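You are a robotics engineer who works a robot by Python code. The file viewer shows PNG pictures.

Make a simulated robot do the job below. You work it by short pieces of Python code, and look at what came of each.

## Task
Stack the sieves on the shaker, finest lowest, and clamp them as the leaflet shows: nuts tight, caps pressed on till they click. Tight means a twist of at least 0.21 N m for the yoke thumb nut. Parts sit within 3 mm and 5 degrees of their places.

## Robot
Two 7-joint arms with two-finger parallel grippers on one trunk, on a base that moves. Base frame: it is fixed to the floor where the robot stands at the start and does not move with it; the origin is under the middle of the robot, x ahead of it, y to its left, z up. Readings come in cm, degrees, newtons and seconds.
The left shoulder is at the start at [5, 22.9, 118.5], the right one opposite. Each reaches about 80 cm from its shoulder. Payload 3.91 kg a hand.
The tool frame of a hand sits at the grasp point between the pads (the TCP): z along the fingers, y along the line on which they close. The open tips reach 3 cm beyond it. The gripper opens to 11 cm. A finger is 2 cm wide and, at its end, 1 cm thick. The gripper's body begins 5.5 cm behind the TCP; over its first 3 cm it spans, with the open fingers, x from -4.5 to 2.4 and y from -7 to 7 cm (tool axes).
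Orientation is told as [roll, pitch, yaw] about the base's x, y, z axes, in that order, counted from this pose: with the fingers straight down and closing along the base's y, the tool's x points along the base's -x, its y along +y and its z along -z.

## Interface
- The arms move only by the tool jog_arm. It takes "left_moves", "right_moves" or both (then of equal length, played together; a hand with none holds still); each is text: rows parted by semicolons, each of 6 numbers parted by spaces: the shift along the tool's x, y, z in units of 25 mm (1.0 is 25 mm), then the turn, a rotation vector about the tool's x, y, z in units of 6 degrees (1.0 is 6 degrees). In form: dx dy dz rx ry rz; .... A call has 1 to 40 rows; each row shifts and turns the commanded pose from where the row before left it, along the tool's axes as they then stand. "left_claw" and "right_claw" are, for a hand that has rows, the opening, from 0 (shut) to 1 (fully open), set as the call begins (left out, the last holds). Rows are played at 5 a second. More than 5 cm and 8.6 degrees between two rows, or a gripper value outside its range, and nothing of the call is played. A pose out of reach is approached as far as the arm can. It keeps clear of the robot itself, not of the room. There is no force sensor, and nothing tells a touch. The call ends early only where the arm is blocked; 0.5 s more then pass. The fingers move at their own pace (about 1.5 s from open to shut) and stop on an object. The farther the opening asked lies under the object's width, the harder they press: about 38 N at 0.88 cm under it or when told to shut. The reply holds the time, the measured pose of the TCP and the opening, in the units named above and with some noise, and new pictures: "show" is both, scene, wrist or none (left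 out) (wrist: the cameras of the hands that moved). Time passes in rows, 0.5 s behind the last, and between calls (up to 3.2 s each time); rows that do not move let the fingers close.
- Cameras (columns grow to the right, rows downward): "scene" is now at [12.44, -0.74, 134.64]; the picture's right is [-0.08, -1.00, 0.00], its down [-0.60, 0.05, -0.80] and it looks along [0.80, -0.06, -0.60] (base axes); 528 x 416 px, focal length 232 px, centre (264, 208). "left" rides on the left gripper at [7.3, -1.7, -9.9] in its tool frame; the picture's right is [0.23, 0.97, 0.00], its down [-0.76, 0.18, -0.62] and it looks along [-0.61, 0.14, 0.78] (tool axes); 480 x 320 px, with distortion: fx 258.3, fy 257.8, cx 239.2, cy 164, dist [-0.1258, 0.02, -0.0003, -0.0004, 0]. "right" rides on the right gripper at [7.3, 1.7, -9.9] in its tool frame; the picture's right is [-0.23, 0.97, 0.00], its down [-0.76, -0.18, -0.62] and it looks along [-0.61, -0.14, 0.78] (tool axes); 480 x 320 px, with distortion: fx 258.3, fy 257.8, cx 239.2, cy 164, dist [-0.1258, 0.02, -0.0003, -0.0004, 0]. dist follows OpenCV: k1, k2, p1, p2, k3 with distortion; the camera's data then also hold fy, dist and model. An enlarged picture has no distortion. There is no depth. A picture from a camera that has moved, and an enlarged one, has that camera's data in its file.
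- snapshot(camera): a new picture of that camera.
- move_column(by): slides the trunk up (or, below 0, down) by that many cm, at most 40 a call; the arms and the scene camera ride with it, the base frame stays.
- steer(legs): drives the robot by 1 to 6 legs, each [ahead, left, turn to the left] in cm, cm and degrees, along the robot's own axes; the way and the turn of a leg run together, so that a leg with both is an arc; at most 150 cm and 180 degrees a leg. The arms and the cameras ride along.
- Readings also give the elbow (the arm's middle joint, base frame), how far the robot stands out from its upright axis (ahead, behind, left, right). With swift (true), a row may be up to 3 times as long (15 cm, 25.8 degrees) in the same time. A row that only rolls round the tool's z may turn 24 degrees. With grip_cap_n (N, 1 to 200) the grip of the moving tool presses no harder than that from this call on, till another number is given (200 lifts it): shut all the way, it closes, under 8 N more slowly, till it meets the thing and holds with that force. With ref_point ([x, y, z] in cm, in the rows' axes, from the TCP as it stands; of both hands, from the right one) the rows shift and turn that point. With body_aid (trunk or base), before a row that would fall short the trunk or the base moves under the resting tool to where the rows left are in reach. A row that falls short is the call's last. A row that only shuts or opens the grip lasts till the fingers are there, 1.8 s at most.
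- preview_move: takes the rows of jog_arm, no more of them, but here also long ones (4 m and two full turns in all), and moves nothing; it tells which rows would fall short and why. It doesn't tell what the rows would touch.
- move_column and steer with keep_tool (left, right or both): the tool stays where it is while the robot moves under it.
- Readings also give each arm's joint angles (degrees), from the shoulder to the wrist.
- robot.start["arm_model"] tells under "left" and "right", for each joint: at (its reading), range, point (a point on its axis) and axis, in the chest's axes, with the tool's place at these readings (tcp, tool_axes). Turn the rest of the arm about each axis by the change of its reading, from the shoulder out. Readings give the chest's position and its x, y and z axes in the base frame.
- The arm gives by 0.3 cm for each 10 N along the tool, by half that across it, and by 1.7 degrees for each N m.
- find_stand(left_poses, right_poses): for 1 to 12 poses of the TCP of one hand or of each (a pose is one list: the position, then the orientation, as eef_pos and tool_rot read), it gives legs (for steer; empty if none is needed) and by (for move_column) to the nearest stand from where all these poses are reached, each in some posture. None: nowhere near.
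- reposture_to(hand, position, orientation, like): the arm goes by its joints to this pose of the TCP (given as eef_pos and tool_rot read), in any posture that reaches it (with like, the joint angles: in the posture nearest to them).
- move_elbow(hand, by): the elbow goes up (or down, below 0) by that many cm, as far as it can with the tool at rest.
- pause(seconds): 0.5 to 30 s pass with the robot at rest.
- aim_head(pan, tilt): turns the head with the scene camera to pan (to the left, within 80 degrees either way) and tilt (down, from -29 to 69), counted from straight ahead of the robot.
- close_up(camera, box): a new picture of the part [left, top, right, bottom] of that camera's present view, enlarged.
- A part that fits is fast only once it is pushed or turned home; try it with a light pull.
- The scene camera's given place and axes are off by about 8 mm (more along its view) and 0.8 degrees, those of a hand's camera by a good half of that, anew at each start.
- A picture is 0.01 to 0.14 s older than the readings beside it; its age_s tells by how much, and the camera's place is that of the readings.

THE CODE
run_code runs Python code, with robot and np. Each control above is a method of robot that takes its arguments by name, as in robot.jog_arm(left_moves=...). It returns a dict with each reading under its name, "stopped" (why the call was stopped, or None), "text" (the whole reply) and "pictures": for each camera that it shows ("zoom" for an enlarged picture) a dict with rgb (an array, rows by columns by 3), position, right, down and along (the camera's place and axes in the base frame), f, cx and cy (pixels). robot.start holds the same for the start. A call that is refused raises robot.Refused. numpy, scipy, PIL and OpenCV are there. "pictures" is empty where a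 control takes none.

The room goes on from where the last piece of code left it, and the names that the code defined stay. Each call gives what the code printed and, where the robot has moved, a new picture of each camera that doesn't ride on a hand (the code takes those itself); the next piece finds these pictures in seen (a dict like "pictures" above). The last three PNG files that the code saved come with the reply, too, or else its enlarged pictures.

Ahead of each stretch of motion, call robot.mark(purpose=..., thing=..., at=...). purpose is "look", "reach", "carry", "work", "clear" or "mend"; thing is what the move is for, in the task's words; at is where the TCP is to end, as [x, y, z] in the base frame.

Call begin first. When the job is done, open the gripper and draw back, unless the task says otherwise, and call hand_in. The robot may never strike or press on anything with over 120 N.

Request:
begin()

```text
The code runs in /workdir/runs/start0.
clock: 0.0
left_eef_pos: [57.8, 9.47, 93.63]
left_tool_rot: [0.0, 0.1, 0.0]
left_width: 10.98
left_joint angles: [53.1, -13.8, -4.7, 60.2, -4.9, -114.2, 11.8]
left_elbow: [30.26, 15.36, 102.16]
right_eef_pos: [37.34, -18.32, 99.53]
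right_tool_rot: [0.0, 0.0, 0.0]
right_width: 10.99
right_joint angles: [57.4, 44.2, -51.9, 122.9, -102.7, 113.5, -111.7]
right_elbow: [25.2, -43.32, 106.95]
trunk travel left (down, up): [-40.5, 9.8]
robot x, y, heading: [0.23, 0.14, 0.1]
stands out: [62.3, 29.5, 29.5, 50.5]
chest position: [-0.09, -0.03, 118.45]
chest axes: [[1.0, 0.0, 0.0], [0.0, 1.0, 0.0], [0.0, 0.0, 1.0]]
head pan, tilt: [-4.5, 36.9]
at 0 s; pictures: scene
```

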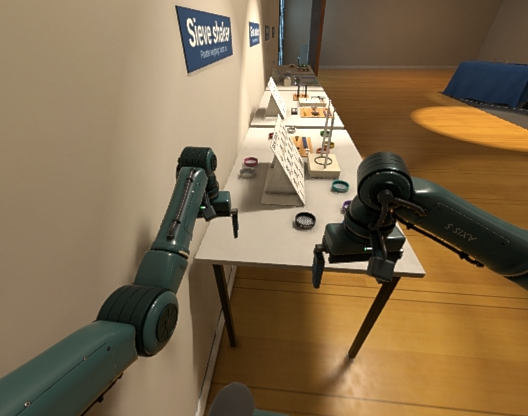

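```python
print(robot.start.keys())
print(robot.start['arm_model'])
print({k:v for k,v in robot.start['pictures']['scene'].items() if k!='rgb'})
r=robot.close_up(camera='scene', box=[220,80,380,240])
print(r['text'])
from PIL import Image
Image.fromarray(r['pictures']['zoom']['rgb']).save('a.png')
r=robot.snapshot(camera='left'); Image.fromarray(r['pictures']['left']['rgb']).save('b.png')
r=robot.snapshot(camera='right'); Image.fromarray(r['pictures']['right']['rgb']).save('c.png')
```

```text
dict_keys(['stopped', 'text', 'clock', 'left_eef_pos', 'left_tool_rot', 'left_width', 'left_joint angles', 'left_elbow', 'right_eef_pos', 'right_tool_rot', 'right_width', 'right_joint angles', 'right_elbow', 'trunk travel left (down, up)', 'robot x, y, heading', 'stands out', 'chest position', 'chest axes', 'head pan, tilt', 'pictures', 'arm_model'])
{'left': {'at': [53.06, -13.76, -4.67, 60.16, -4.87, -114.25, 11.84], 'range': [[-66.0, 170.0], [-23.0, 147.0], [-147.0, 147.0], [2.0, 144.0], [-164.0, 164.0], [-115.0, 115.0], [-172.0, 172.0]], 'point': [[5.0, 16.46, 0.0], [5.0, 22.9, 0.0], [12.22, 20.69, -5.43], [30.23, 15.37, -16.48], [39.57, 13.24, -14.36], [57.77, 9.43, -5.98], [57.77, 9.43, -11.48]], 'axis': [[0.0, -1.0, 0.0], [0.601, 0.0, 0.7993], [-0.7763, 0.2378, 0.5837], [-0.2383, -0.9681, 0.0774], [-0.8925, 0.1869, -0.4105], [-0.2049, -0.9788, -0.0001], [0.0002, -0.0001, 1.0]], 'slides': [False, False, False, False, False, False, False], 'tcp': [57.77, 9.43, -24.98], 'tool_axes': [[-1.0, -0.0002, 0.0002], [-0.0002, 1.0, 0.0001], [-0.0002, 0.0001, -1.0]]}, 'right': {'at': [57.43, 44.2, -51.87, 122.9, -102.71, 113.5, -111.7], 'range': [[-66.0, 170.0], [-23.0, 147.0], [-147.0, 147.0], [2.0, 144.0], [-164.0, 164.0], [-115.0, 115.0], [-172.0, 172.0]], 'point': [[5.0, -16.46, 0.0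], [5.0, -22.9, 0.0], [10.62, -29.38, -3.59], [25.32, -43.39, -11.51], [30.45, -35.76, -8.09], [37.36, -18.38, 0.04], [37.36, -18.38, -5.46]], 'axis': [[0.0, -1.0, 0.0], [-0.5383, 0.0, -0.8427], [0.6041, -0.6972, -0.3859], [0.0606, -0.4427, 0.8946], [0.3389, 0.8521, 0.3987], [-0.9292, 0.3696, -0.0001], [0.0, -0.0001, -1.0]], 'slides': [False, False, False, False, False, False, False], 'tcp': [37.36, -18.38, -18.96], 'tool_axes': [[-1.0, -0.0001, 0.0], [-0.0001, 1.0, -0.0001], [0.0, -0.0001, -1.0]]}}
{'position': array([ 12.44,  -0.74, 134.64]), 'right': array([-0.0777, -0.997 ,  0.    ]), 'down': array([-0.5984,  0.0466, -0.7998]), 'along': array([ 0.7974, -0.0622, -0.6002]), 'f': 232.1, 'cx': 264.0, 'cy': 208.0, 'age_s': 0.073}
2.60 times; it has an f, cx and cy of its own
at 0 s; pictures: a.png, b.png, c.png
```

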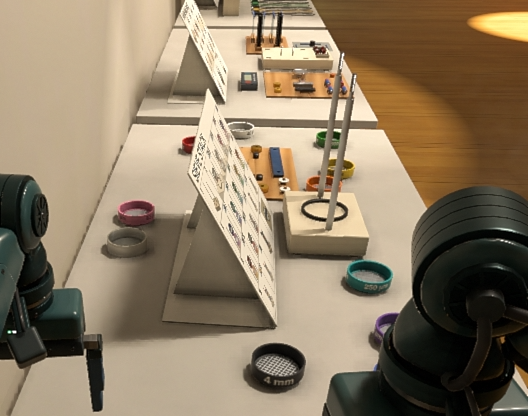

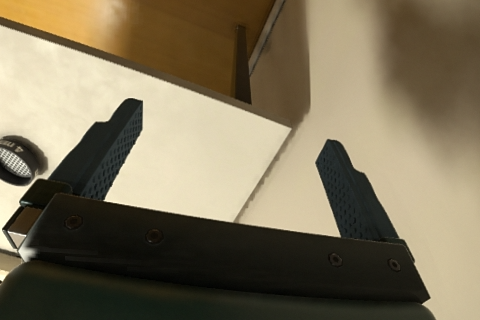

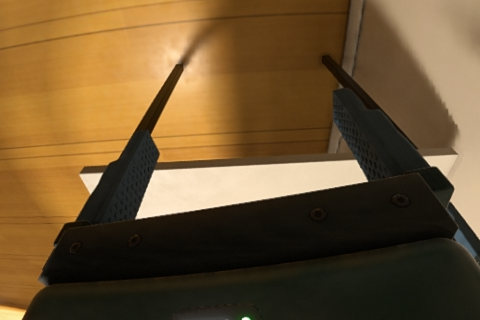

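```python
import cv2
from PIL import Image
from scipy.spatial.transform import Rotation as Rot
np.set_printoptions(precision=2, suppress=True, linewidth=160)
def ray(p,u,v):
    if 'dist' in p and p['dist'] is not None:
        K=np.array([[p['f'],0,p['cx']],[0,p.get('fy',p['f']),p['cy']],[0,0,1.]])
        xy=cv2.undistortPoints(np.array([[[u,v]]],float),K,np.array(p['dist'],float))[0,0]
    else:
        xy=((u-p['cx'])/p['f'],(v-p['cy'])/p.get('fy',p['f']))
    d=np.array(p['right'])*xy[0]+np.array(p['down'])*xy[1]+np.array(p['along'])
    return np.array(p['position'],float),d/np.linalg.norm(d)
def onz(p,u,v,z):
    o,d=ray(p,u,v); return o+d*(z-o[2])/d[2]
def proj(p,X):
    X=np.asarray(X,float)-np.array(p['position'])
    x,y,z=X@np.array(p['right']),X@np.array(p['down']),X@np.array(p['along'])
    x=x/z;y=y/z
    if 'dist' in p and p['dist'] is not None:
        k1,k2,p1,p2,k3=p['dist'];r2=x*x+y*y;s=1+k1*r2+k2*r2*r2+k3*r2**3
        x,y=x*s+2*p1*x*y+p2*(r2+2*x*x), y*s+p1*(r2+2*y*y)+2*p2*x*y
    return np.stack([p['f']*x+p['cx'],p.get('fy',p['f'])*y+p['cy']],-1)
def tri(obs):
    A=np.zeros((3,3));b=np.zeros(3);rs=[]
    for p,u,v in obs:
        o,d=ray(p,u,v);M=np.eye(3)-np.outer(d,d);A+=M;b+=M@o;rs.append((o,M))
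    X=np.linalg.solve(A,b)
    return X,[float(np.linalg.norm(M@(X-o))) for o,M in rs]
def save(p,name,s=1):
    im=Image.fromarray(p['rgb'])
    if s!=1: im=im.resize((int(im.width*s),int(im.height*s)),Image.LANCZOS)
    im.save(name)
def zoom(cam,box,name=None,s=1):
    p=robot.close_up(camera=cam,box=[float(b) for b in box])['pictures']['zoom']
    if name: save(p,name,s)
    return p
S0=robot.start['pictures']['scene']
print('legs',onz(S0,352,357,0),onz(S0,234,346,0))
for z in (70,75,80):
    print(z,[onz(S0,*q,z) for q in [(195,258),(425,273),(250,128),(346,130)]])
print('wall',onz(S0,203,400,0))
z1=zoom('scene',[255,100,345,190],'a.png',2)
z2=zoom('scene',[280,160,370,240],'b.png',2)
z3=zoom('scene',[215,110,305,200],'c.png',2)
```

```text
legs [ 58.84 -50.34   0.  ] [68.97 11.07  0.  ]
70 [array([70.31, 19.7 , 70.  ]), array([ 57.61, -58.84,  70.  ]), array([213.28,  -4.35,  70.  ]), array([201.83, -84.63,  70.  ])]
75 [array([65.83, 18.12, 75.  ]), array([ 54.11, -54.34,  75.  ]), array([197.75,  -4.07,  75.  ]), array([187.18, -78.14,  75.  ])]
80 [array([61.36, 16.53, 80.  ]), array([ 50.62, -49.85,  80.  ]), array([182.21,  -3.79,  80.  ]), array([172.53, -71.65,  80.  ])]
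wall [46.88 24.7   0.  ]
at 0 s; pictures: a.png, b.png, c.png
```

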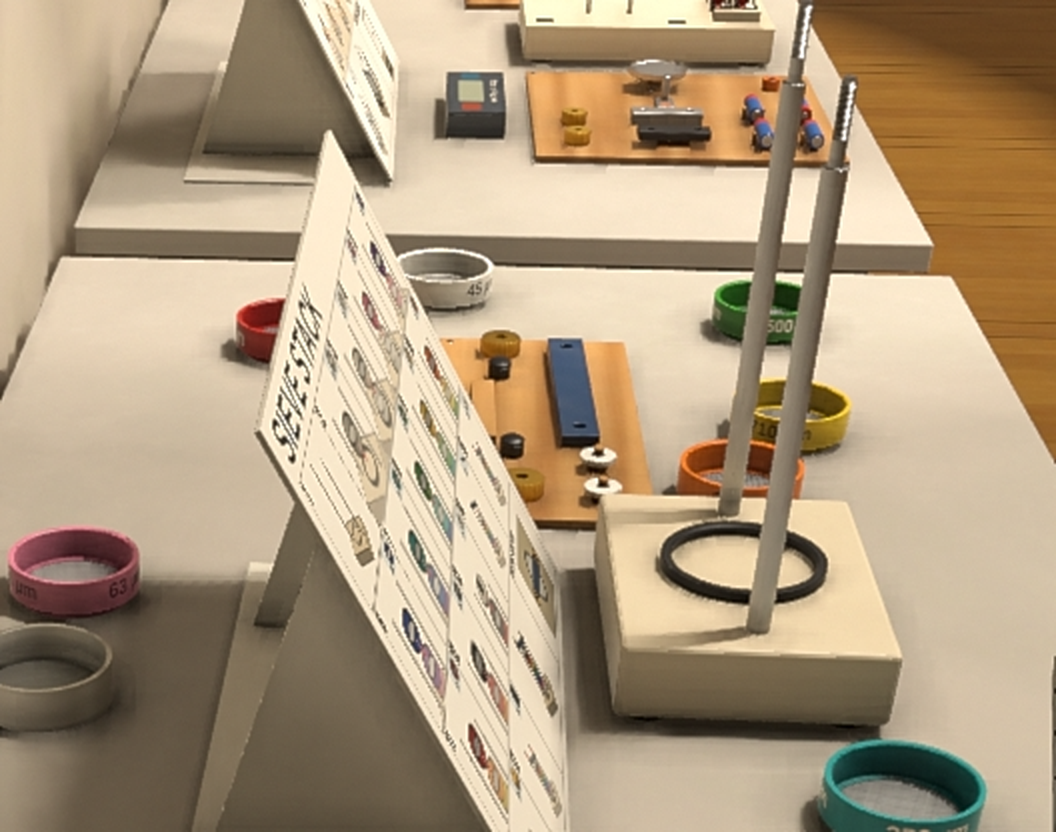

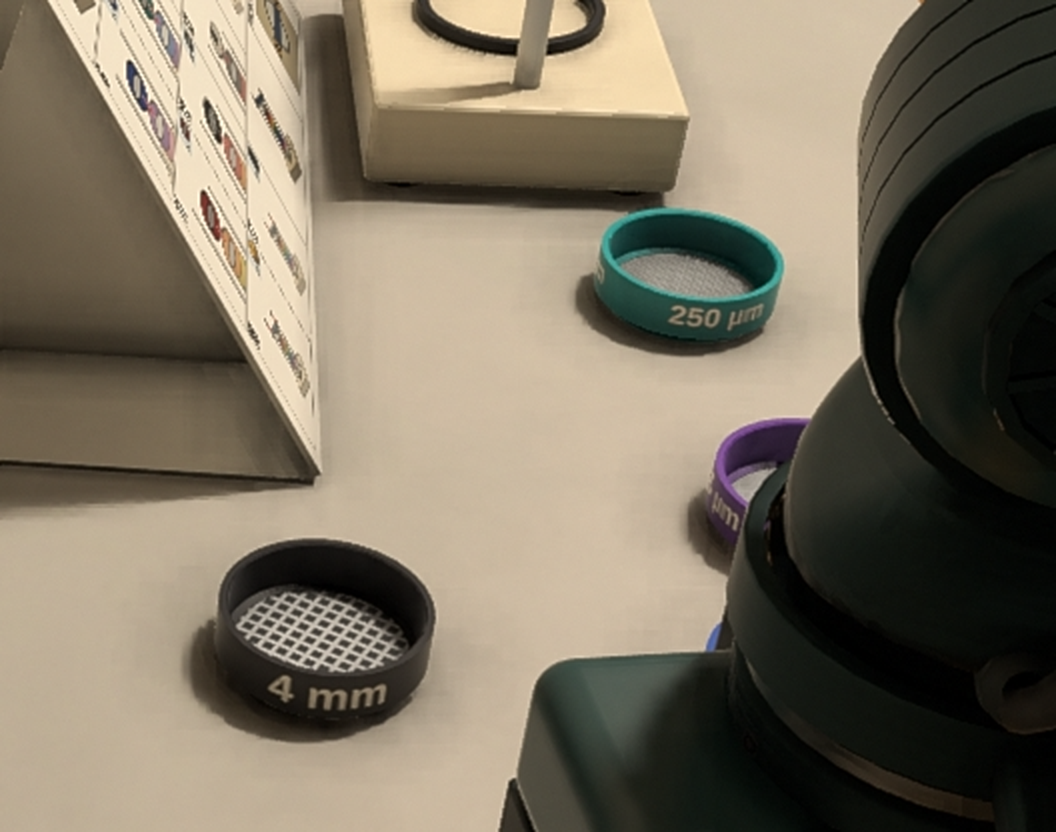

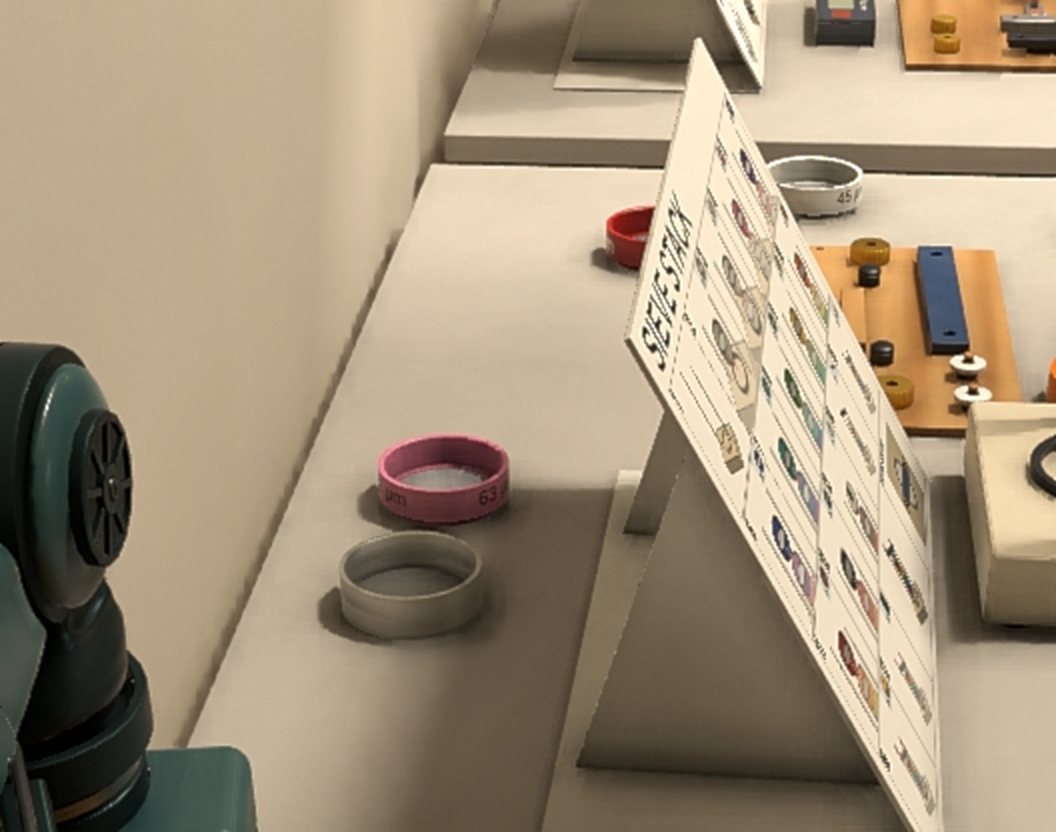

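```python
zt=75
O=onz(S0,425,273,zt); 
A=onz(S0,346,130,zt)
U=(A-O);U/=np.linalg.norm(U);V=np.array([-U[1],U[0],0])
print(O,U,V,np.degrees(np.arctan2(U[1],U[0])))
def uv(X): return np.array([(X-O)@U,(X-O)@V,X[2]])
items={'pan':(z3,411/2,563/2,2.5),'pink':(z3,444/2,460/2,2.5),'white':(z1,444/2,264/2,2.5),'red':(z1,285/2,314/2,2.5),'green':(z1,763/2,296/2,2.5),'yellow':(z1,797/2,399/2,2.5),'orange':(z1,742/2,462/2,2.5),'teal':(z2,690/2,253/2,2.5),'black':(z2,326/2,606/2,2.5),'purple':(z2,815/2,473/2,2.5),'ring':(z1,744/2,560/2,5.5),'leaf_front':(z2,318/2,478/2,0),'yoke':(z1,572/2,390/2,1.5)}
for k,(p,u,v,h) in items.items():
    X=onz(p,u,v,zt+h);print(k,X,uv(X))
print('diam',np.linalg.norm(onz(z2,217/2,606/2,77.5)-onz(z2,435/2,610/2,77.5)))
zl=zoom('scene',[255,110,325,210],'a.png',2)
print(zl['rgb'].shape)
```

```text
[ 54.11 -54.34  75.  ] [ 0.98 -0.18  0.  ] [0.18 0.98 0.  ] -10.138845173429603
pan [121.15  -0.51  77.5 ] [56.52 64.79 77.5 ]
pink [134.4  -2.8  77.5] [69.96 64.87 77.5 ]
white [186.31 -34.66  77.5 ] [126.66  42.64  77.5 ]
red [175.56 -20.41  77.5 ] [113.57  54.78  77.5 ]
green [176.72 -58.38  77.5 ] [121.4  17.6  77.5]
yellow [155.43 -54.56  77.5 ] [99.77 17.62 77.5 ]
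orange [144.82 -47.56  77.5 ] [88.09 22.64 77.5 ]
teal [104.2  -44.37  77.5 ] [47.54 18.64 77.5 ]
black [ 80.49 -22.21  77.5 ] [20.31 36.28 77.5 ]
purple [ 87.23 -43.57  77.5 ] [30.7  16.44 77.5 ]
ring [123.98 -41.24  80.5 ] [66.47 25.19 80.5 ]
leaf_front [ 91.77 -24.66  75.  ] [31.84 35.84 75.  ]
yoke [160.9  -39.75  76.5 ] [102.55  33.16  76.5 ]
diam 8.082191418361157
(416, 528, 3)
at 0 s; pictures: a.png
```

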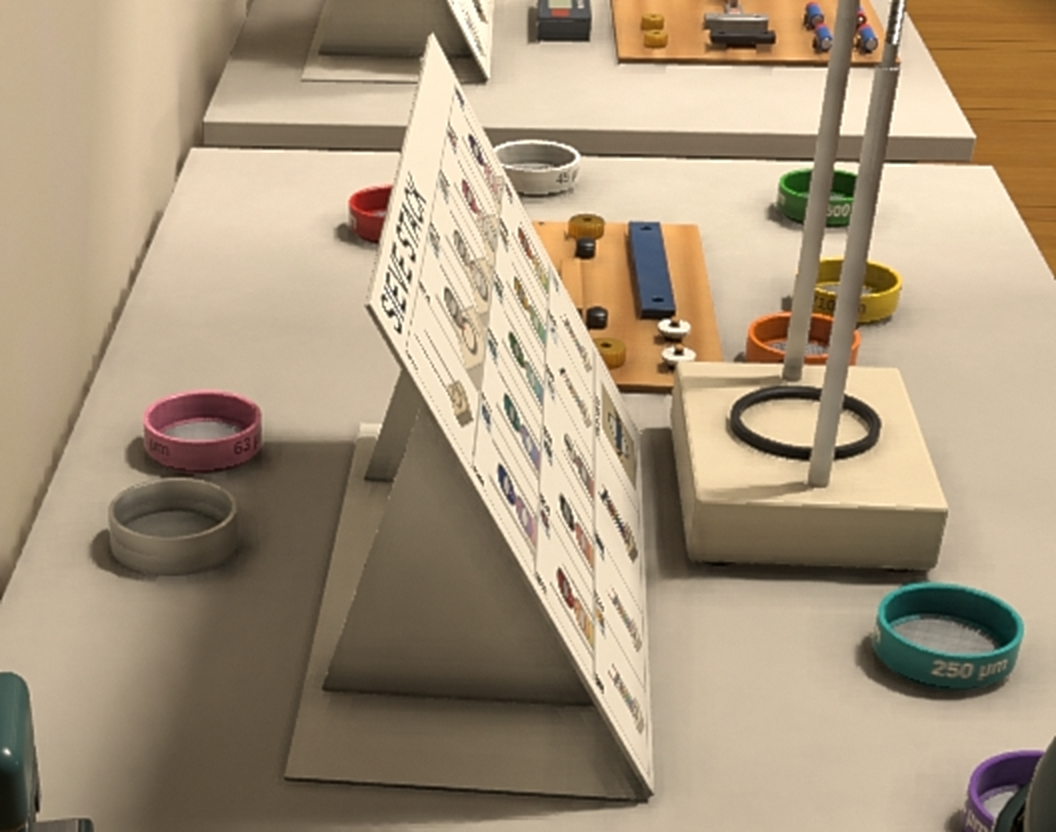

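```python
# leaflet corners in scene pixels
def z2s(p,u,v):
    o,d=ray(p,u,v);return proj(S0,o+100*d)
TL=z2s(zl,367/2,304/2);TR=z2s(zl,433/2,33/2);BL=z2s(zl,652/2,795/2);BR=z2s(zl,640/2,440/2)
print(TL,TR,BL,BR)
W,H=1400,1200
Hm=cv2.getPerspectiveTransform(np.float32([[0,0],[W,0],[0,H],[W,H]]),np.float32([TL,TR,BL,BR]))
gx,gy=np.meshgrid(np.arange(W),np.arange(H))
q=cv2.perspectiveTransform(np.stack([gx,gy],-1).astype(np.float32),Hm)
acc=np.zeros((H,W,3));wt=np.zeros((H,W))
for rep in range(3):
  for box in ([255,110,325,165],[255,135,325,190],[255,155,325,210]):
    p=zoom('scene',box)
    d=np.array(S0['right'])*((q[...,0:1]-264)/S0['f'])+np.array(S0['down'])*((q[...,1:2]-208)/S0['f'])+np.array(S0['along'])
    m=proj(p,np.array(p['position'])+100*d).astype(np.float32)
    im=cv2.remap(p['rgb'],m[...,0],m[...,1],cv2.INTER_CUBIC)
    ok=(m[...,0]>1)&(m[...,0]<526)&(m[...,1]>1)&(m[...,1]<414)
    acc+=im*ok[...,None];wt+=ok
Image.fromarray((acc/np.maximum(wt,1)[...,None]).astype(np.uint8)).save('a.png')
for nm,pos in (('pan',[121,-0.5,77]),('pink',[134.4,-2.8,77])):
    for rot in ([0,0,-10],[0,-45,-10]):
        try: print(nm,rot,robot.find_stand(left_poses=[pos+rot])['text'])
        except Exception as e: print(e)
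```

```text
[270.67 146.52] [278.6  113.95] [304.94 205.54] [303.49 162.87]
pan [0, 0, -10] legs: None
by: None
pan [0, -45, -10] legs: [[37.5, -7.5, 0.0], [0.0, 0.0, -60.0]]
by: -20.0
pink [0, 0, -10] legs: None
by: None
pink [0, -45, -10] legs: None
by: None
at 0 s; pictures: scene, a.png
```

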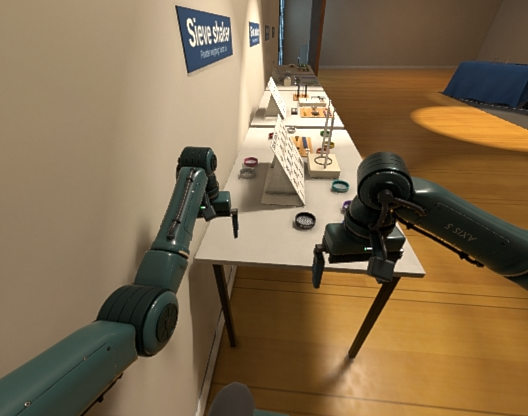

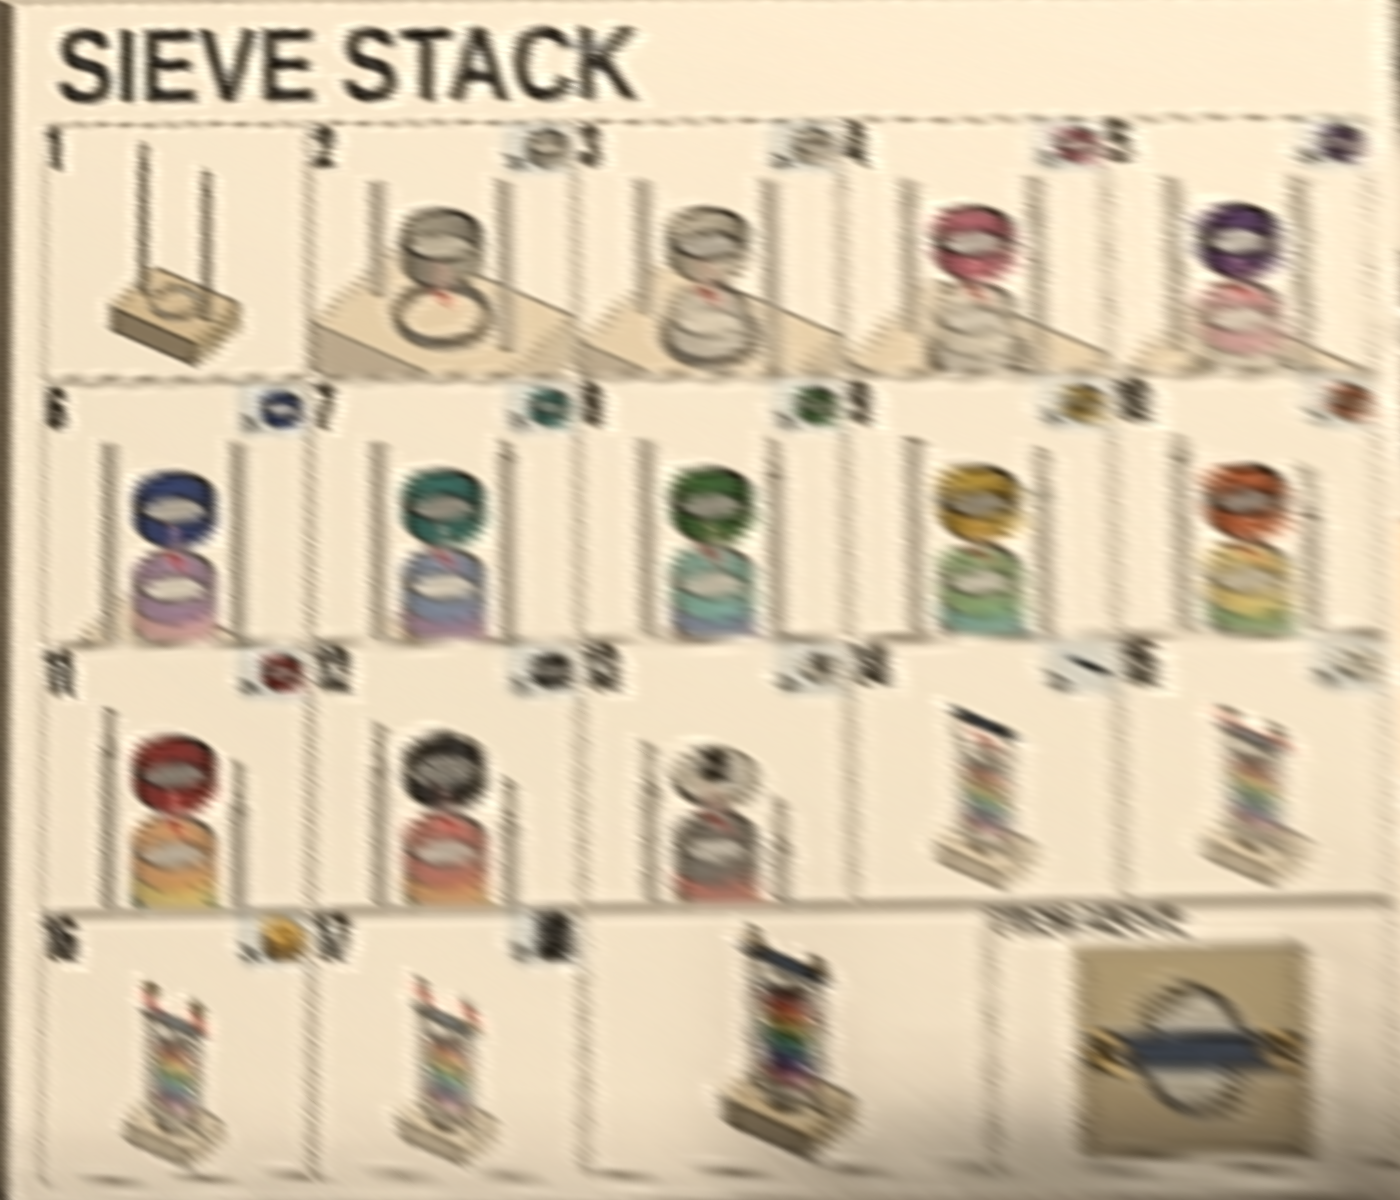

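```python
L0=robot.snapshot(camera='left')['pictures']['left'];R0=robot.snapshot(camera='right')['pictures']['right']
print({k:v for k,v in L0.items() if k!='rgb'})
a=zoom('left',[262,108,322,148],'a.png');b=zoom('scene',[180,245,220,275],'b.png');c=zoom('left',[0,115,90,195],'c.png')
```

```text
{'position': array([ 50.35,   7.71, 103.39]), 'right': array([-0.23,  0.97,  0.  ]), 'down': array([0.76, 0.18, 0.62]), 'along': array([ 0.61,  0.14, -0.78]), 'f': 258.3, 'cx': 239.2, 'cy': 164.0, 'fy': 257.8, 'dist': array([-0.13,  0.02, -0.  , -0.  ,  0.  ]), 'model': 'radial', 'age_s': 0.088}
at 0 s; pictures: a.png, b.png, c.png
```

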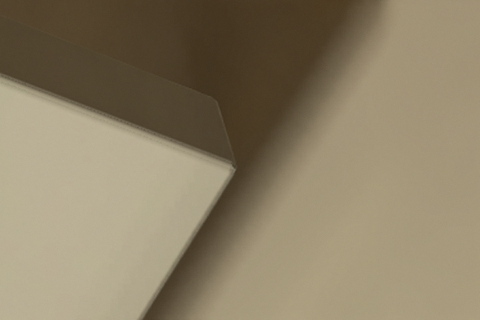

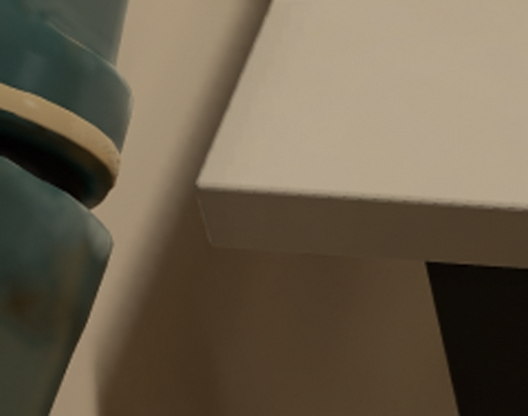

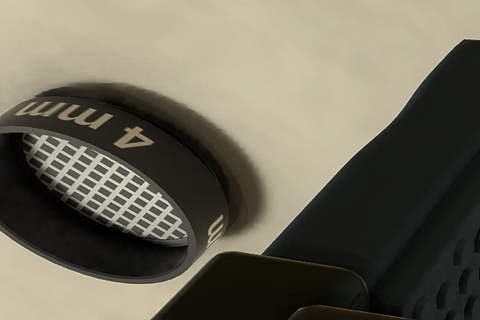

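```python
print(tri([(a,236,167),(b,197,185),(R0,458,152)]))
print(tri([(a,236,167),(b,197,185)]))
print(tri([(S0,425,273),(R0,81,173)]))
print(tri([(c,88,204),(z2,326/2,606/2)]))
AM=robot.start['arm_model']
def fk(hand,q):
    m=AM[hand];R=np.eye(3);t=np.zeros(3);pts=[];axs=[]
    for i in range(7):
        p=np.array(m['point'][i]);ax=np.array(m['axis'][i]);ax=ax/np.linalg.norm(ax)
        pts.append(R@p+t);axs.append(R@ax)
        Ri=Rot.from_rotvec(ax*np.radians(q[i]-m['at'][i])).as_matrix()
        t=R@(p-Ri@p)+t;R=R@Ri
    return R@np.array(m['tcp'])+t,R@np.array(m['tool_axes']).T,np.array(pts),np.array(axs)
for h in ('left','right'):
    p,R,pts,axs=fk(h,[0]*7);print(h,p,R,pts,axs,sep='\n')
```

```text
(array([66.16, 18.69, 73.12]), [0.09448096998901864, 0.9406727118315652, 0.9553484666134507])
(array([64.52, 17.67, 76.32]), [0.04153991640977155, 0.04153991640977617])
(array([ 56.4 , -57.82,  70.13]), [0.9825724588197802, 0.9825724588198124])
(array([ 81.86, -22.71,  75.33]), [0.7866687958361693, 0.7866687958361746])
left
[  5.   22.9 -80. ]
[[-1.  0. -0.]
 [ 0.  1.  0.]
 [ 0.  0. -1.]]
[[  5.    16.46   0.  ]
 [  5.    22.9    0.  ]
 [  5.    22.9   -9.3 ]
 [  7.    22.9  -31.  ]
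 [  4.99  22.9  -40.6 ]
 [  5.    22.9  -61.  ]
 [  5.    22.9  -66.5 ]]
[[ 0. -1.  0.]
 [ 1.  0.  0.]
 [-0. -0.  1.]
 [ 0. -1. -0.]
 [ 0. -0.  1.]
 [-0. -1. -0.]
 [ 0. -0.  1.]]
right
[  5.01 -22.9  -80.  ]
[[-1.  0.  0.]
 [ 0.  1. -0.]
 [-0. -0. -1.]]
[[  5.   -16.46   0.  ]
 [  5.   -22.9    0.  ]
 [  5.   -22.9   -9.3 ]
 [  7.   -22.91 -31.  ]
 [  5.   -22.9  -40.61]
 [  5.   -22.9  -61.  ]
 [  5.   -22.9  -66.5 ]]
[[ 0. -1.  0.]
 [-1.  0. -0.]
 [-0. -0. -1.]
 [-0. -1.  0.]
 [ 0. -0. -1.]
 [-0. -1.  0.]
 [ 0. -0. -1.]]
at 0 s; pictures: none, as the robot has not moved
```

```python
def fs(**k):
    try:
        r=robot.find_stand(**k);return r['text'].replace('\n',' ')
    except Exception as e: return str(e)
for nm,pos in (('white',[186,-34,77]),('ring',[124,-41,85]),('teal',[104,-44,77]),('black',[80,-22,77])):
    print(nm,fs(left_poses=[pos+[0,0,80]]),'|',fs(right_poses=[pos+[0,0,80]]))
for nm,pos in (('pan',[121,-0.5,77]),('pink',[134.4,-2.8,77])):
    for rot in ([0,-20,-10],[0,-30,-10],[0,-60,-10],[0,-75,-10],[0,-30,80],[0,-45,80],[0,-60,80],[0,-60,120]):
        print(nm,rot,fs(left_poses=[pos+rot]),'|',fs(right_poses=[pos+rot]))
```

```text
white legs: None by: None | legs: None by: None
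ring legs: [[75.0, -82.5, 0.0]] by: -10.0 | legs: [[75.0, -82.5, 0.0], [0.0, 0.0, 90.0]] by: 0.0
teal legs: [[60.0, -82.5, 0.0]] by: 0.0 | legs: [[37.5, -22.5, 0.0], [0.0, 0.0, 30.0]] by: -20.0
black legs: [[37.5, -22.5, 0.0]] by: 0.0 | legs: [[30.0, -7.5, 0.0]] by: -10.0
pan [0, -20, -10] legs: [[37.5, -7.5, 0.0], [0.0, 0.0, -60.0]] by: -20.0 | legs: [[37.5, -7.5, 0.0], [0.0, 0.0, 90.0]] by: -20.0
pan [0, -30, -10] legs: [[37.5, -7.5, 0.0], [0.0, 0.0, -60.0]] by: -20.0 | legs: [[37.5, -7.5, 0.0], [0.0, 0.0, 90.0]] by: -20.0
pan [0, -60, -10] legs: [[45.0, -15.0, 0.0], [0.0, 0.0, -15.0]] by: -20.0 | legs: [[37.5, -7.5, 0.0], [0.0, 0.0, 60.0]] by: -30.0
pan [0, -75, -10] legs: [[45.0, -15.0, 0.0], [0.0, 0.0, -15.0]] by: -20.0 | legs: [[37.5, -7.5, 0.0], [0.0, 0.0, 60.0]] by: -20.0
pan [0, -30, 80] legs: [[105.0, -82.5, 0.0]] by: -20.0 | legs: None by: None
pan [0, -45, 80] legs: [[97.5, -82.5, 0.0]] by: -20.0 | legs: None by: None
pan [0, -60, 80] legs: [[90.0, -82.5, 0.0]] by: -30.0 | legs: [[37.5, -22.5, 0.0], [0.0, 0.0, 90.0]] by: -30.0
pan [0, -60, 120] legs: [[105.0, -82.5, 0.0]] by: -30.0 | legs: None by: None
pink [0, -20, -10] legs: None by: None | legs: None by: None
pink [0, -30, -10] legs: None by: None | legs: None by: None
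pink [0, -60, -10] legs: None by: None | legs: [[37.5, -7.5, 0.0], [0.0, 0.0, 90.0]] by: -30.0
pink [0, -75, -10] legs: [[37.5, -7.5, 0.0], [0.0, 0.0, -60.0]] by: -30.0 | legs: [[37.5, -7.5, 0.0], [0.0, 0.0, 90.0]] by: -30.0
pink [0, -30, 80] legs: [[105.0, -82.5, 0.0]] by: -20.0 | legs: None by: None
pink [0, -45, 80] legs: [[105.0, -82.5, 0.0]] by: -30.0 | legs: None by: None
pink [0, -60, 80] legs: [[105.0, -82.5, 0.0]] by: -20.0 | legs: None by: None
pink [0, -60, 120] legs: [[112.5, -82.5, 0.0], [0.0, 0.0, -15.0]] by: -40.0 | legs: None by: None
at 0 s; pictures: scene
```

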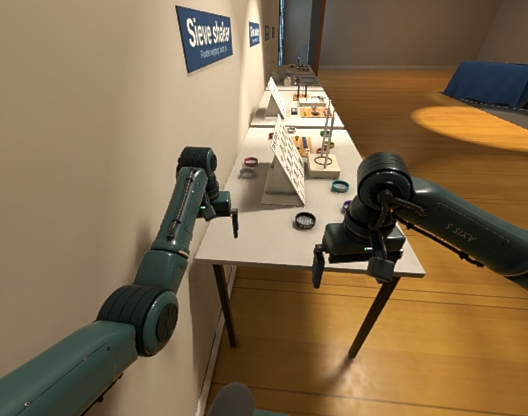

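```python
def vert_top(p,u,v,base):
    o,d=ray(p,u,v);t=((base[:2]-o[:2])@d[:2])/(d[:2]@d[:2]);return o+t*d
for zt_ in (73.5,75):
    O=onz(S0,425,273,zt_);A=onz(S0,346,130,zt_);U=(A-O);U/=np.linalg.norm(U);V=np.array([-U[1],U[0],0])
    print('zt',zt_,O)
    r1=onz(z1,730/2,512/2,zt_+5);r2=onz(z1,760/2,628/2,zt_+5)
    print('rods',uv(r1),uv(r2),np.linalg.norm(r1-r2),uv(vert_top(z1,849/2,80/2,r2)),uv(vert_top(z1,838/2,168/2,r2)))
    c0=onz(z1,890/2,722/2,zt_+.3);print('shaker corner',uv(c0),uv(vert_top(z1,901/2,660/2,c0)),uv(onz(z1,618/2,715/2,zt_+.3)))
    print('yoke holes',uv(onz(z1,565/2,346/2,zt_+1.5)),uv(onz(z1,579/2,426/2,zt_+1.5)))
    bl=onz(zl,648/2,798/2,zt_);print('leaflet foot',uv(bl),uv(onz(zl,286/2,778/2,zt_)),uv(onz(zl,360/2,424/2,zt_)),uv(onz(zl,326/2,690/2,zt_)),uv(onz(S0,*BR,zt_)))
    o,d=ray(zl,367/2,304/2);t=((bl-o)@U)/(d@U);print('top',uv(o+t*d))
    print('pan',uv(onz(z3,411/2,563/2,zt_+2.5)),'pink',uv(onz(z3,444/2,460/2,zt_+2.5)))
    print('legs',uv(onz(S0,352,357,0)),uv(onz(S0,234,346,0)),'wall',uv(onz(S0,203,400,0)),'me',uv(np.zeros(3)), 'corner',uv(onz(S0,195,258,zt_)))
print(onz(S0,232,383,12),onz(S0,270,410,20))
g=zoom('scene',[300,140,440,300],'a.png',2);g=zoom('scene',[160,135,260,255],'b.png',2);g=zoom('scene',[150,320,330,416],'c.png',2)
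```

```text
zt 73.5 [ 55.16 -55.69  73.5 ]
rods [76.4  25.74 78.5 ] [60.65 25.61 78.5 ] 15.745648010564988 [ 60.71  25.92 107.84] [ 60.68  25.72 103.73]
shaker corner [59.01 17.76 73.8 ] [59.05 17.89 77.73] [58.29 33.15 73.8 ]
yoke holes [114.43  34.16  75.  ] [98.29 33.77 75.  ]
leaflet foot [32.67 36.91 73.5 ] [32.57 56.35 73.5 ] [76.6  55.82 73.5 ] [41.44 55.   73.5 ] [75.98 35.76 73.5 ]
top [ 32.67  52.42 100.39]
pan [58.05 66.44 76.  ] pink [71.85 66.52 76.  ]
legs [2.68 5.91 0.  ] [ 1.84 68.15  0.  ] wall [-22.3   77.67   0.  ] me [-64.1   45.11   0.  ] corner [-1.25 75.23 73.5 ]
zt 75 [ 54.11 -54.34  75.  ]
rods [74.25 25.15 80.  ] [58.92 25.02 80.  ] 15.324941348366073 [ 58.98  25.33 108.56] [ 58.94  25.14 104.55]
shaker corner [57.55 17.32 75.3 ] [57.58 17.46 79.13] [56.85 32.34 75.3 ]
yoke holes [111.52  33.33  76.5 ] [95.78 32.95 76.5 ]
leaflet foot [31.86 36.   75.  ] [31.77 54.96 75.  ] [74.72 54.45 75.  ] [40.42 53.65 75.  ] [74.12 34.89 75.  ]
top [ 31.86  51.14 101.23]
pan [56.52 64.79 77.5 ] pink [69.96 64.87 77.5 ]
legs [3.95 4.77 0.  ] [ 3.11 67.01  0.  ] wall [-21.03  76.53   0.  ] me [-62.84  43.97   0.  ] corner [-1.22 73.39 75.  ]
[48.82 10.51 12.  ] [36.72 -4.93 20.  ]
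at 0 s; pictures: a.png, b.png, c.png
```

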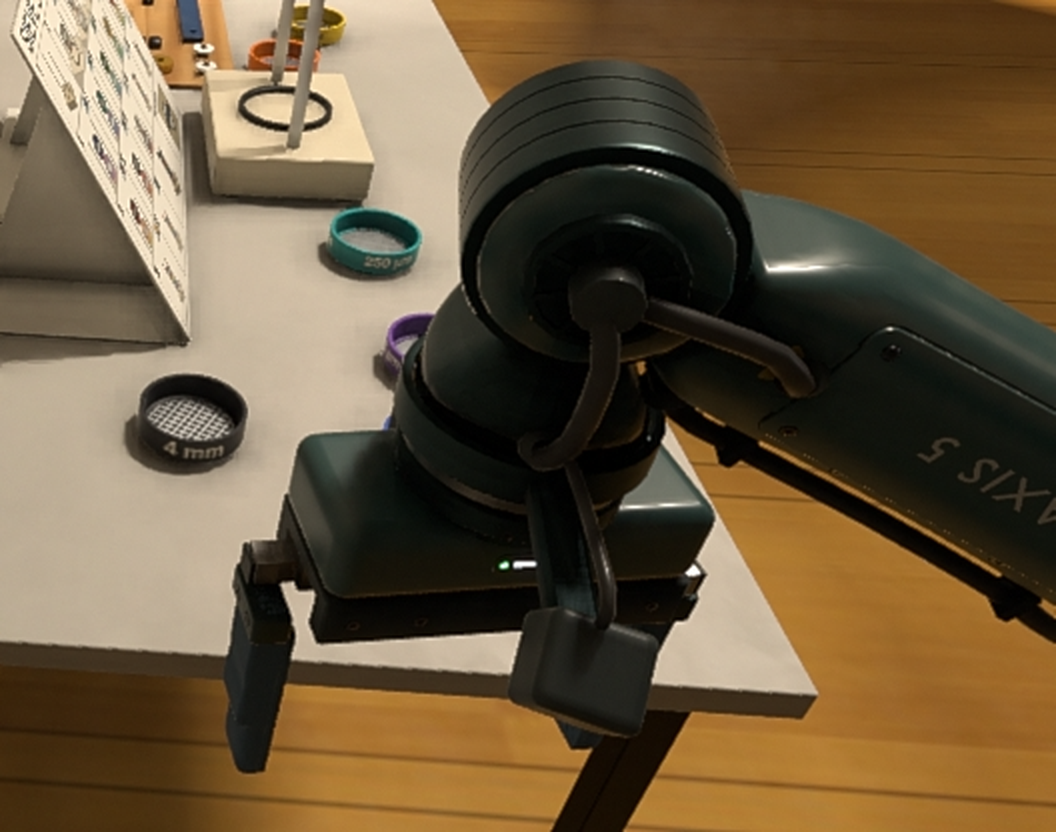

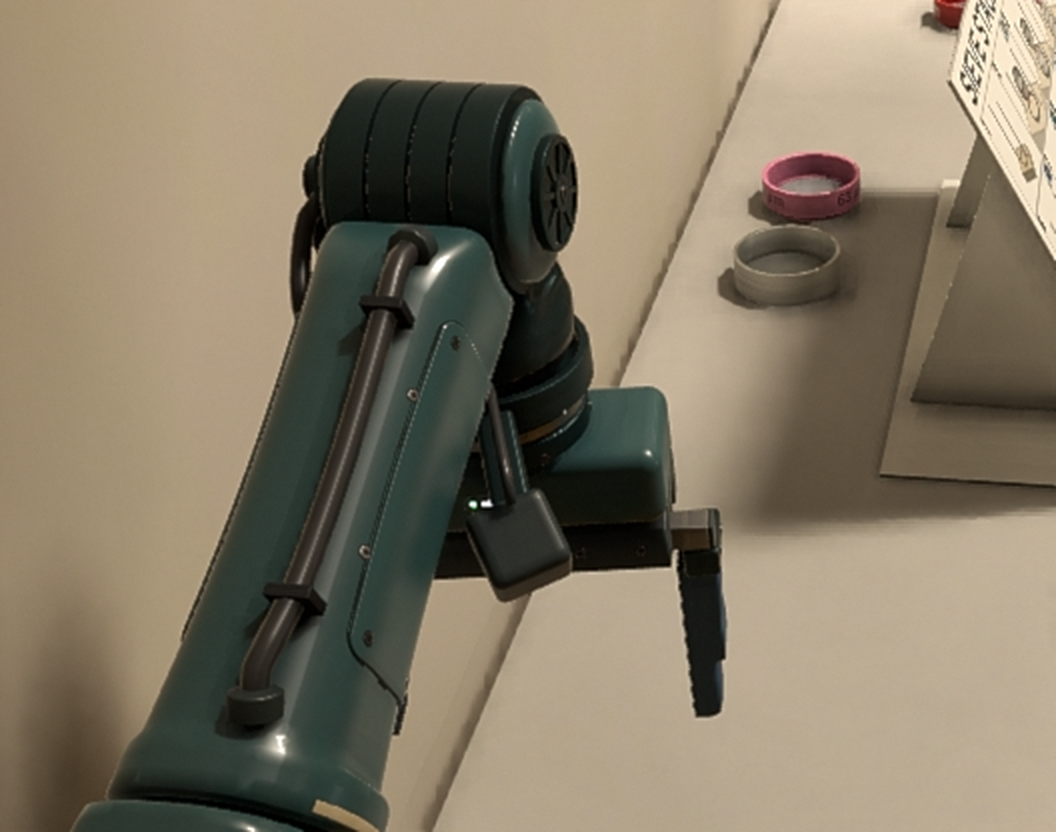

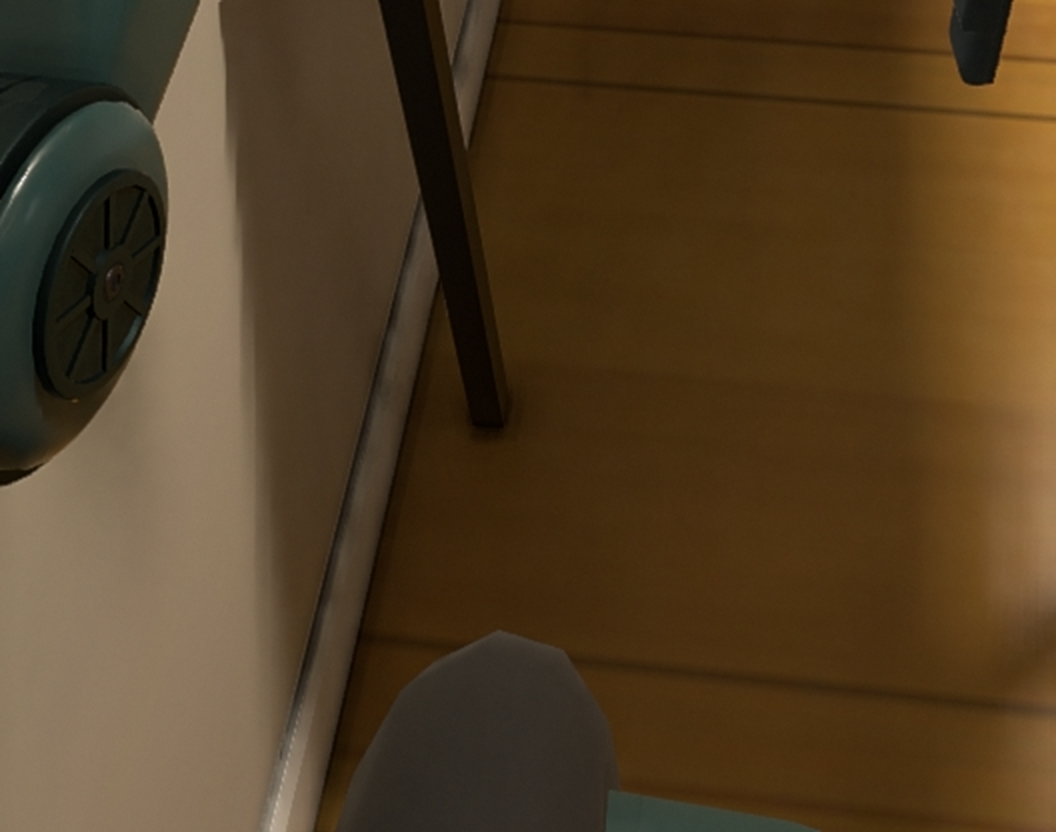

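```python
robot.mark(purpose='look',thing='room for the base at the table end',at=[57.8,9.5,93.6])
r=robot.aim_head(pan=-4.5,tilt=66)
S1=r['pictures']['scene'];save(S1,'a.png',2);print(r['text']);print({k:v for k,v in S1.items() if k!='rgb'})
```

```text
clock: 1.3
left_eef_pos: [57.8, 9.47, 93.62]
left_tool_rot: [0.0, 0.1, 0.0]
left_width: 10.98
left_joint angles: [53.1, -13.8, -4.7, 60.2, -4.9, -114.2, 11.8]
left_elbow: [30.26, 15.36, 102.16]
right_eef_pos: [37.34, -18.32, 99.53]
right_tool_rot: [0.0, 0.0, 0.0]
right_width: 10.99
right_joint angles: [57.4, 44.2, -51.9, 122.9, -102.7, 113.5, -111.7]
right_elbow: [25.2, -43.32, 106.95]
trunk travel left (down, up): [-40.5, 9.8]
robot x, y, heading: [0.23, 0.14, 0.1]
stands out: [62.3, 29.5, 29.5, 50.5]
chest position: [-0.09, -0.03, 118.45]
chest axes: [[1.0, 0.0, 0.0], [0.0, 1.0, 0.0], [0.0, 0.0, 1.0]]
head pan, tilt: [-4.5, 65.9]
{'position': array([  9.29,  -0.49, 130.52]), 'right': array([-0.08, -1.  ,  0.  ]), 'down': array([-0.91,  0.07, -0.41]), 'along': array([ 0.41, -0.03, -0.91]), 'f': 232.1, 'cx': 264.0, 'cy': 208.0, 'age_s': 0.079}
at 1 s; pictures: scene, a.png
```

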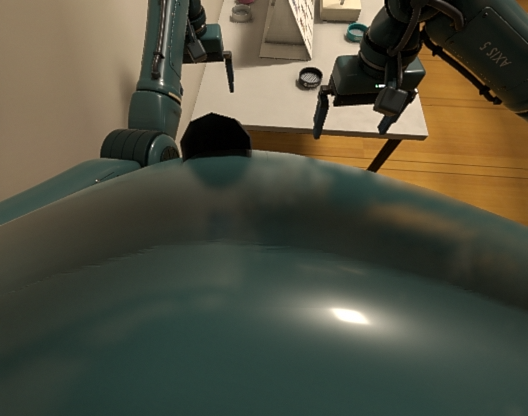

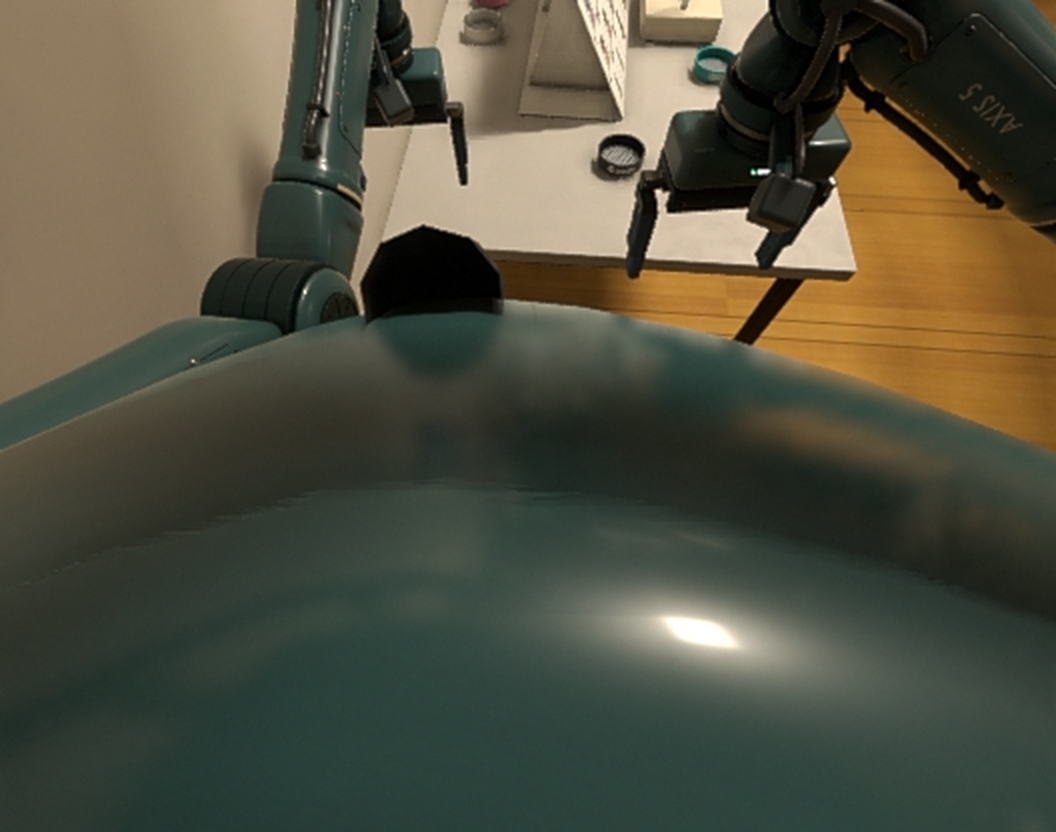

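```python
from scipy.optimize import least_squares
from scipy.spatial.transform import Slerp
RZ0=np.diag([-1.,1,-1])
def rpy2R(r): return Rot.from_euler('xyz',r,degrees=True).as_matrix()@RZ0
def R2rpy(R): return Rot.from_matrix(R@RZ0).as_euler('xyz',degrees=True)
def Rz(a): return Rot.from_euler('z',a,degrees=True).as_matrix()
def HR(psi,t):
    p,t=np.radians([psi,t]);z=np.array([np.sin(t)*np.cos(p),np.sin(t)*np.sin(p),-np.cos(t)]);x=np.array([np.cos(t)*np.cos(p),np.cos(t)*np.sin(p),np.sin(t)])
    return np.stack([x,np.cross(z,x),z],1)
LIM=np.array(AM['left']['range'])
ZP={h:fk(h,[0]*7) for h in ('left','right')}
def rod(ax,a):
    K=np.array([[0,-ax[2],ax[1]],[ax[2],0,-ax[0]],[-ax[1],ax[0],0]]);return np.eye(3)+np.sin(a)*K+(1-np.cos(a))*K@K
def fk2(h,q):
    p0,R0_,pts0,axs0=ZP[h];R=np.eye(3);t=np.zeros(3);pts=np.zeros((7,3));axs=np.zeros((7,3))
    for i in range(7):
        pts[i]=R@pts0[i]+t;axs[i]=R@axs0[i];Ri=rod(axs0[i],np.radians(q[i]));t=R@(pts0[i]-Ri@pts0[i])+t;R=R@Ri
    return R@p0+t,R@R0_,pts,axs
def jac(h,q):
    p,R,pts,axs=fk2(h,q);return p,R,np.vstack([np.cross(axs,p-pts).T,axs.T*20]),pts
def ik(h,p,R,q0,it=60,center=0.0):
    q=np.array(q0,float)
    for k in range(it):
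        pp,RR,J,pts=jac(h,q);e=np.r_[p-pp,20*Rot.from_matrix(R@RR.T).as_rotvec()]
        if np.linalg.norm(e)<0.02 and (center==0 or k>2): break
        w=np.ones(7)
        for _ in range(3):
            Jw=J*w;dq=np.degrees(w*(Jw.T@np.linalg.solve(Jw@Jw.T+1.0*np.eye(6),e)))
            bad=((q+dq<LIM[:,0])|(q+dq>LIM[:,1]))&(w>0.5)
            if not bad.any():break
            w[bad]=0.02
        dq*=min(1,20/max(1e-9,abs(dq).max()));q=np.clip(q+dq,LIM[:,0],LIM[:,1])
    pp,RR,J,pts=jac(h,q);e=np.r_[p-pp,20*Rot.from_matrix(R@RR.T).as_rotvec()]
    return q,np.linalg.norm(e),pts
def sols(h,p,R,n=60,seed=0):
    rg=np.random.default_rng(seed);out=[]
    for i in range(n):
        q0=rg.uniform([-20,-10,-120,20,-160,-100,-170],[120,100,120,130,160,100,170])
        q,e,pts=ik(h,p,R,q0)
        if e<0.1: out.append((float(np.minimum(q-LIM[:,0],LIM[:,1]-q).min()),q,pts[3]))
    out.sort(key=lambda s:-s[0]);return out
def tochest(c,th,zc,p,R):
    Q=Rz(-th);return Q@(np.array(p,float)-np.array([c[0],c[1],zc])),Q@R
# table frame u,v
def show(h,c,th,zc,p,R,n=8,N=60):
    pc,Rc=tochest(c,th,zc,p,R);S=sols(h,pc,Rc,N);print(h,p,len(S))
    for m,q,e in S[:n]: print('  m%.0f'%m,q.round(0),'elbow',(Rz(th)@e+[c[0],c[1],zc]).round(0))
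show('left',(-18,40),-38,102,[71,65.7,77.3],HR(3,45))
show('left',(-18,40),-38,102,[57.3,65.7,77.3],HR(3,45))
show('left',(70,-20),90,112,[67,25.5,82],HR(90,45))
show('left',(70,-20),90,112,[67,25.5,104],HR(90,45))
show('left',(70,-20),90,112,[31,17,77.3],HR(100,45))
show('right',(70,-20),90,112,[67,25.5,82],HR(90,45))
```

```text
left [71, 65.7, 77.3] 45
  m32 [  70.   63.  -80.   34. -102.   34.   19.] elbow [28. 67. 97.]
  m32 [  61.   62.  -58.   34. -114.   39.   17.] elbow [28. 67. 95.]
  m32 [  58.   61.  -48.   34. -120.   40.   15.] elbow [28. 67. 94.]
  m32 [ 73.  30.  88.  34. 132.  44. -35.] elbow [30. 53. 95.]
  m32 [ 73.  30.  88.  34. 131.  44. -35.] elbow [30. 53. 95.]
  m32 [  54.   59.  -37.   34. -127.   43.   13.] elbow [28. 66. 93.]
  m32 [ 82.  31. 110.  34. 109.  37. -42.] elbow [31. 53. 98.]
  m32 [  53.   57.  -30.   34. -131.   44.   11.] elbow [28. 66. 93.]
left [57.3, 65.7, 77.3] 46
  m55 [  54.   92.  -77.   89.   48.  -38. -114.] elbow [ 20.  79. 102.]
  m50 [  -5.   97.  -24.   89.   48.  -33. -107.] elbow [ 21.  78. 105.]
  m40 [-23. 107. -17.  89.  46. -25. -92.] elbow [ 22.  75. 109.]
  m39 [ -27.   78.   18.   89.   45.  -47. -128.] elbow [18. 80. 96.]
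  m32 [   2.   95.  -29.   89. -132.   35.   71.] elbow [ 20.  78. 104.]
  m32 [  11.   94.  -37.   89. -132.   36.   69.] elbow [ 20.  79. 103.]
  m32 [  38.   93.  -61.   89. -132.   37.   66.] elbow [ 20.  79. 102.]
  m32 [  47.   93.  -70.   89. -132.   38.   66.] elbow [ 20.  79. 102.]
left [67, 25.5, 82] 33
  m32 [  81.   18. -113.  112.   26.  -82.  -69.] elbow [ 39.  15. 106.]
  m28 [ 68.  22. -99. 112.  19. -87. -82.] elbow [ 37.  12. 100.]
  m24 [  27.   14.  -58.  112.   -8.  -91. -122.] elbow [41.  0. 85.]
  m24 [  28.   14.  -59.  112.   -7.  -91. -121.] elbow [41.  0. 86.]
  m23 [  32.   16.  -62.  112.   -4.  -92. -117.] elbow [40.  2. 87.]
  m16 [  98.    8. -131.  112. -145.   71.  128.] elbow [ 44.  16. 115.]
  m12 [  4. -11. -32. 112. 152.  80.  25.] elbow [ 54. -11.  82.]
  m12 [ 101.    5. -135.  112. -143.   69.  133.] elbow [ 46.  16. 117.]
left [67, 25.5, 104] 16
  m24 [ 114.   21. -102.  120.   63.  -83.  -78.] elbow [ 38.  12. 124.]
  m24 [ 113.   22. -101.  120. -117.   84.  102.] elbow [ 37.  12. 123.]
  m24 [ 127.   18. -114.  120. -111.   72.  107.] elbow [ 39.  10. 129.]
  m24 [ 105.   23.  -94.  120. -121.   91.   98.] elbow [ 37.  13. 120.]
  m24 [ 136.   12. -123.  120. -107.   61.  111.] elbow [ 42.   7. 133.]
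  m19 [  98.   23.  -87.  120. -125.   96.   94.] elbow [ 37.  14. 116.]
  m18 [  97.   23.  -86.  120. -126.   97.   94.] elbow [ 37.  14. 116.]
  m17 [  96.   23.  -85.  120. -126.   98.   93.] elbow [ 37.  14. 115.]
left [31, 17, 77.3] 39
  m19 [ 14.  87. -62. 125.  -4. -45. -82.] elbow [ 16. -13. 109.]
  m19 [ 13.  87. -60. 125.  -3. -45. -82.] elbow [ 16. -13. 109.]
  m19 [ -6.  86. -41. 125.  -3. -45. -84.] elbow [ 16. -14. 108.]
  m19 [-19.  84. -27. 125.  -1. -45. -87.] elbow [ 16. -15. 107.]
  m19 [ -35.   69.   -3.  125.    6.  -46. -109.] elbow [ 18. -20. 102.]
  m19 [ 14.  87. -61. 125.  -4. -45. -82.] elbow [ 16. -13. 109.]
  m19 [ -34.   74.   -6.  125.    4.  -45. -102.] elbow [ 17. -18. 104.]
  m19 [  65.   87. -114.  125.   -5.  -46.  -78.] elbow [ 16. -12. 110.]
right [67, 25.5, 82] 38
  m24 [ 63.  11. -94. 103.  17. -91. -85.] elbow [97. 12. 98.]
  m23 [  29.    4.  -61.  103.  -12.  -92. -120.] elbow [93.  1. 85.]
  m22 [  92.    1. -124.  103. -142.   76.  123.] elbow [ 92.  16. 112.]
  m21 [  48.   10.  -79.  103.    5.  -94. -101.] elbow [97.  8. 91.]
  m21 [  94.   -1. -126.  103. -140.   74.  125.] elbow [ 91.  16. 113.]
  m21 [  46.   10.  -77.  103.    3.  -94. -102.] elbow [96.  8. 91.]
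  m21 [  41.    9.  -72.  103.   -1.  -94. -108.] elbow [96.  6. 89.]
  m19 [  97.   -2. -128.  103.   42.  -72.  -53.] elbow [ 90.  16. 114.]
at 1 s; pictures: none, as the robot has not moved
```

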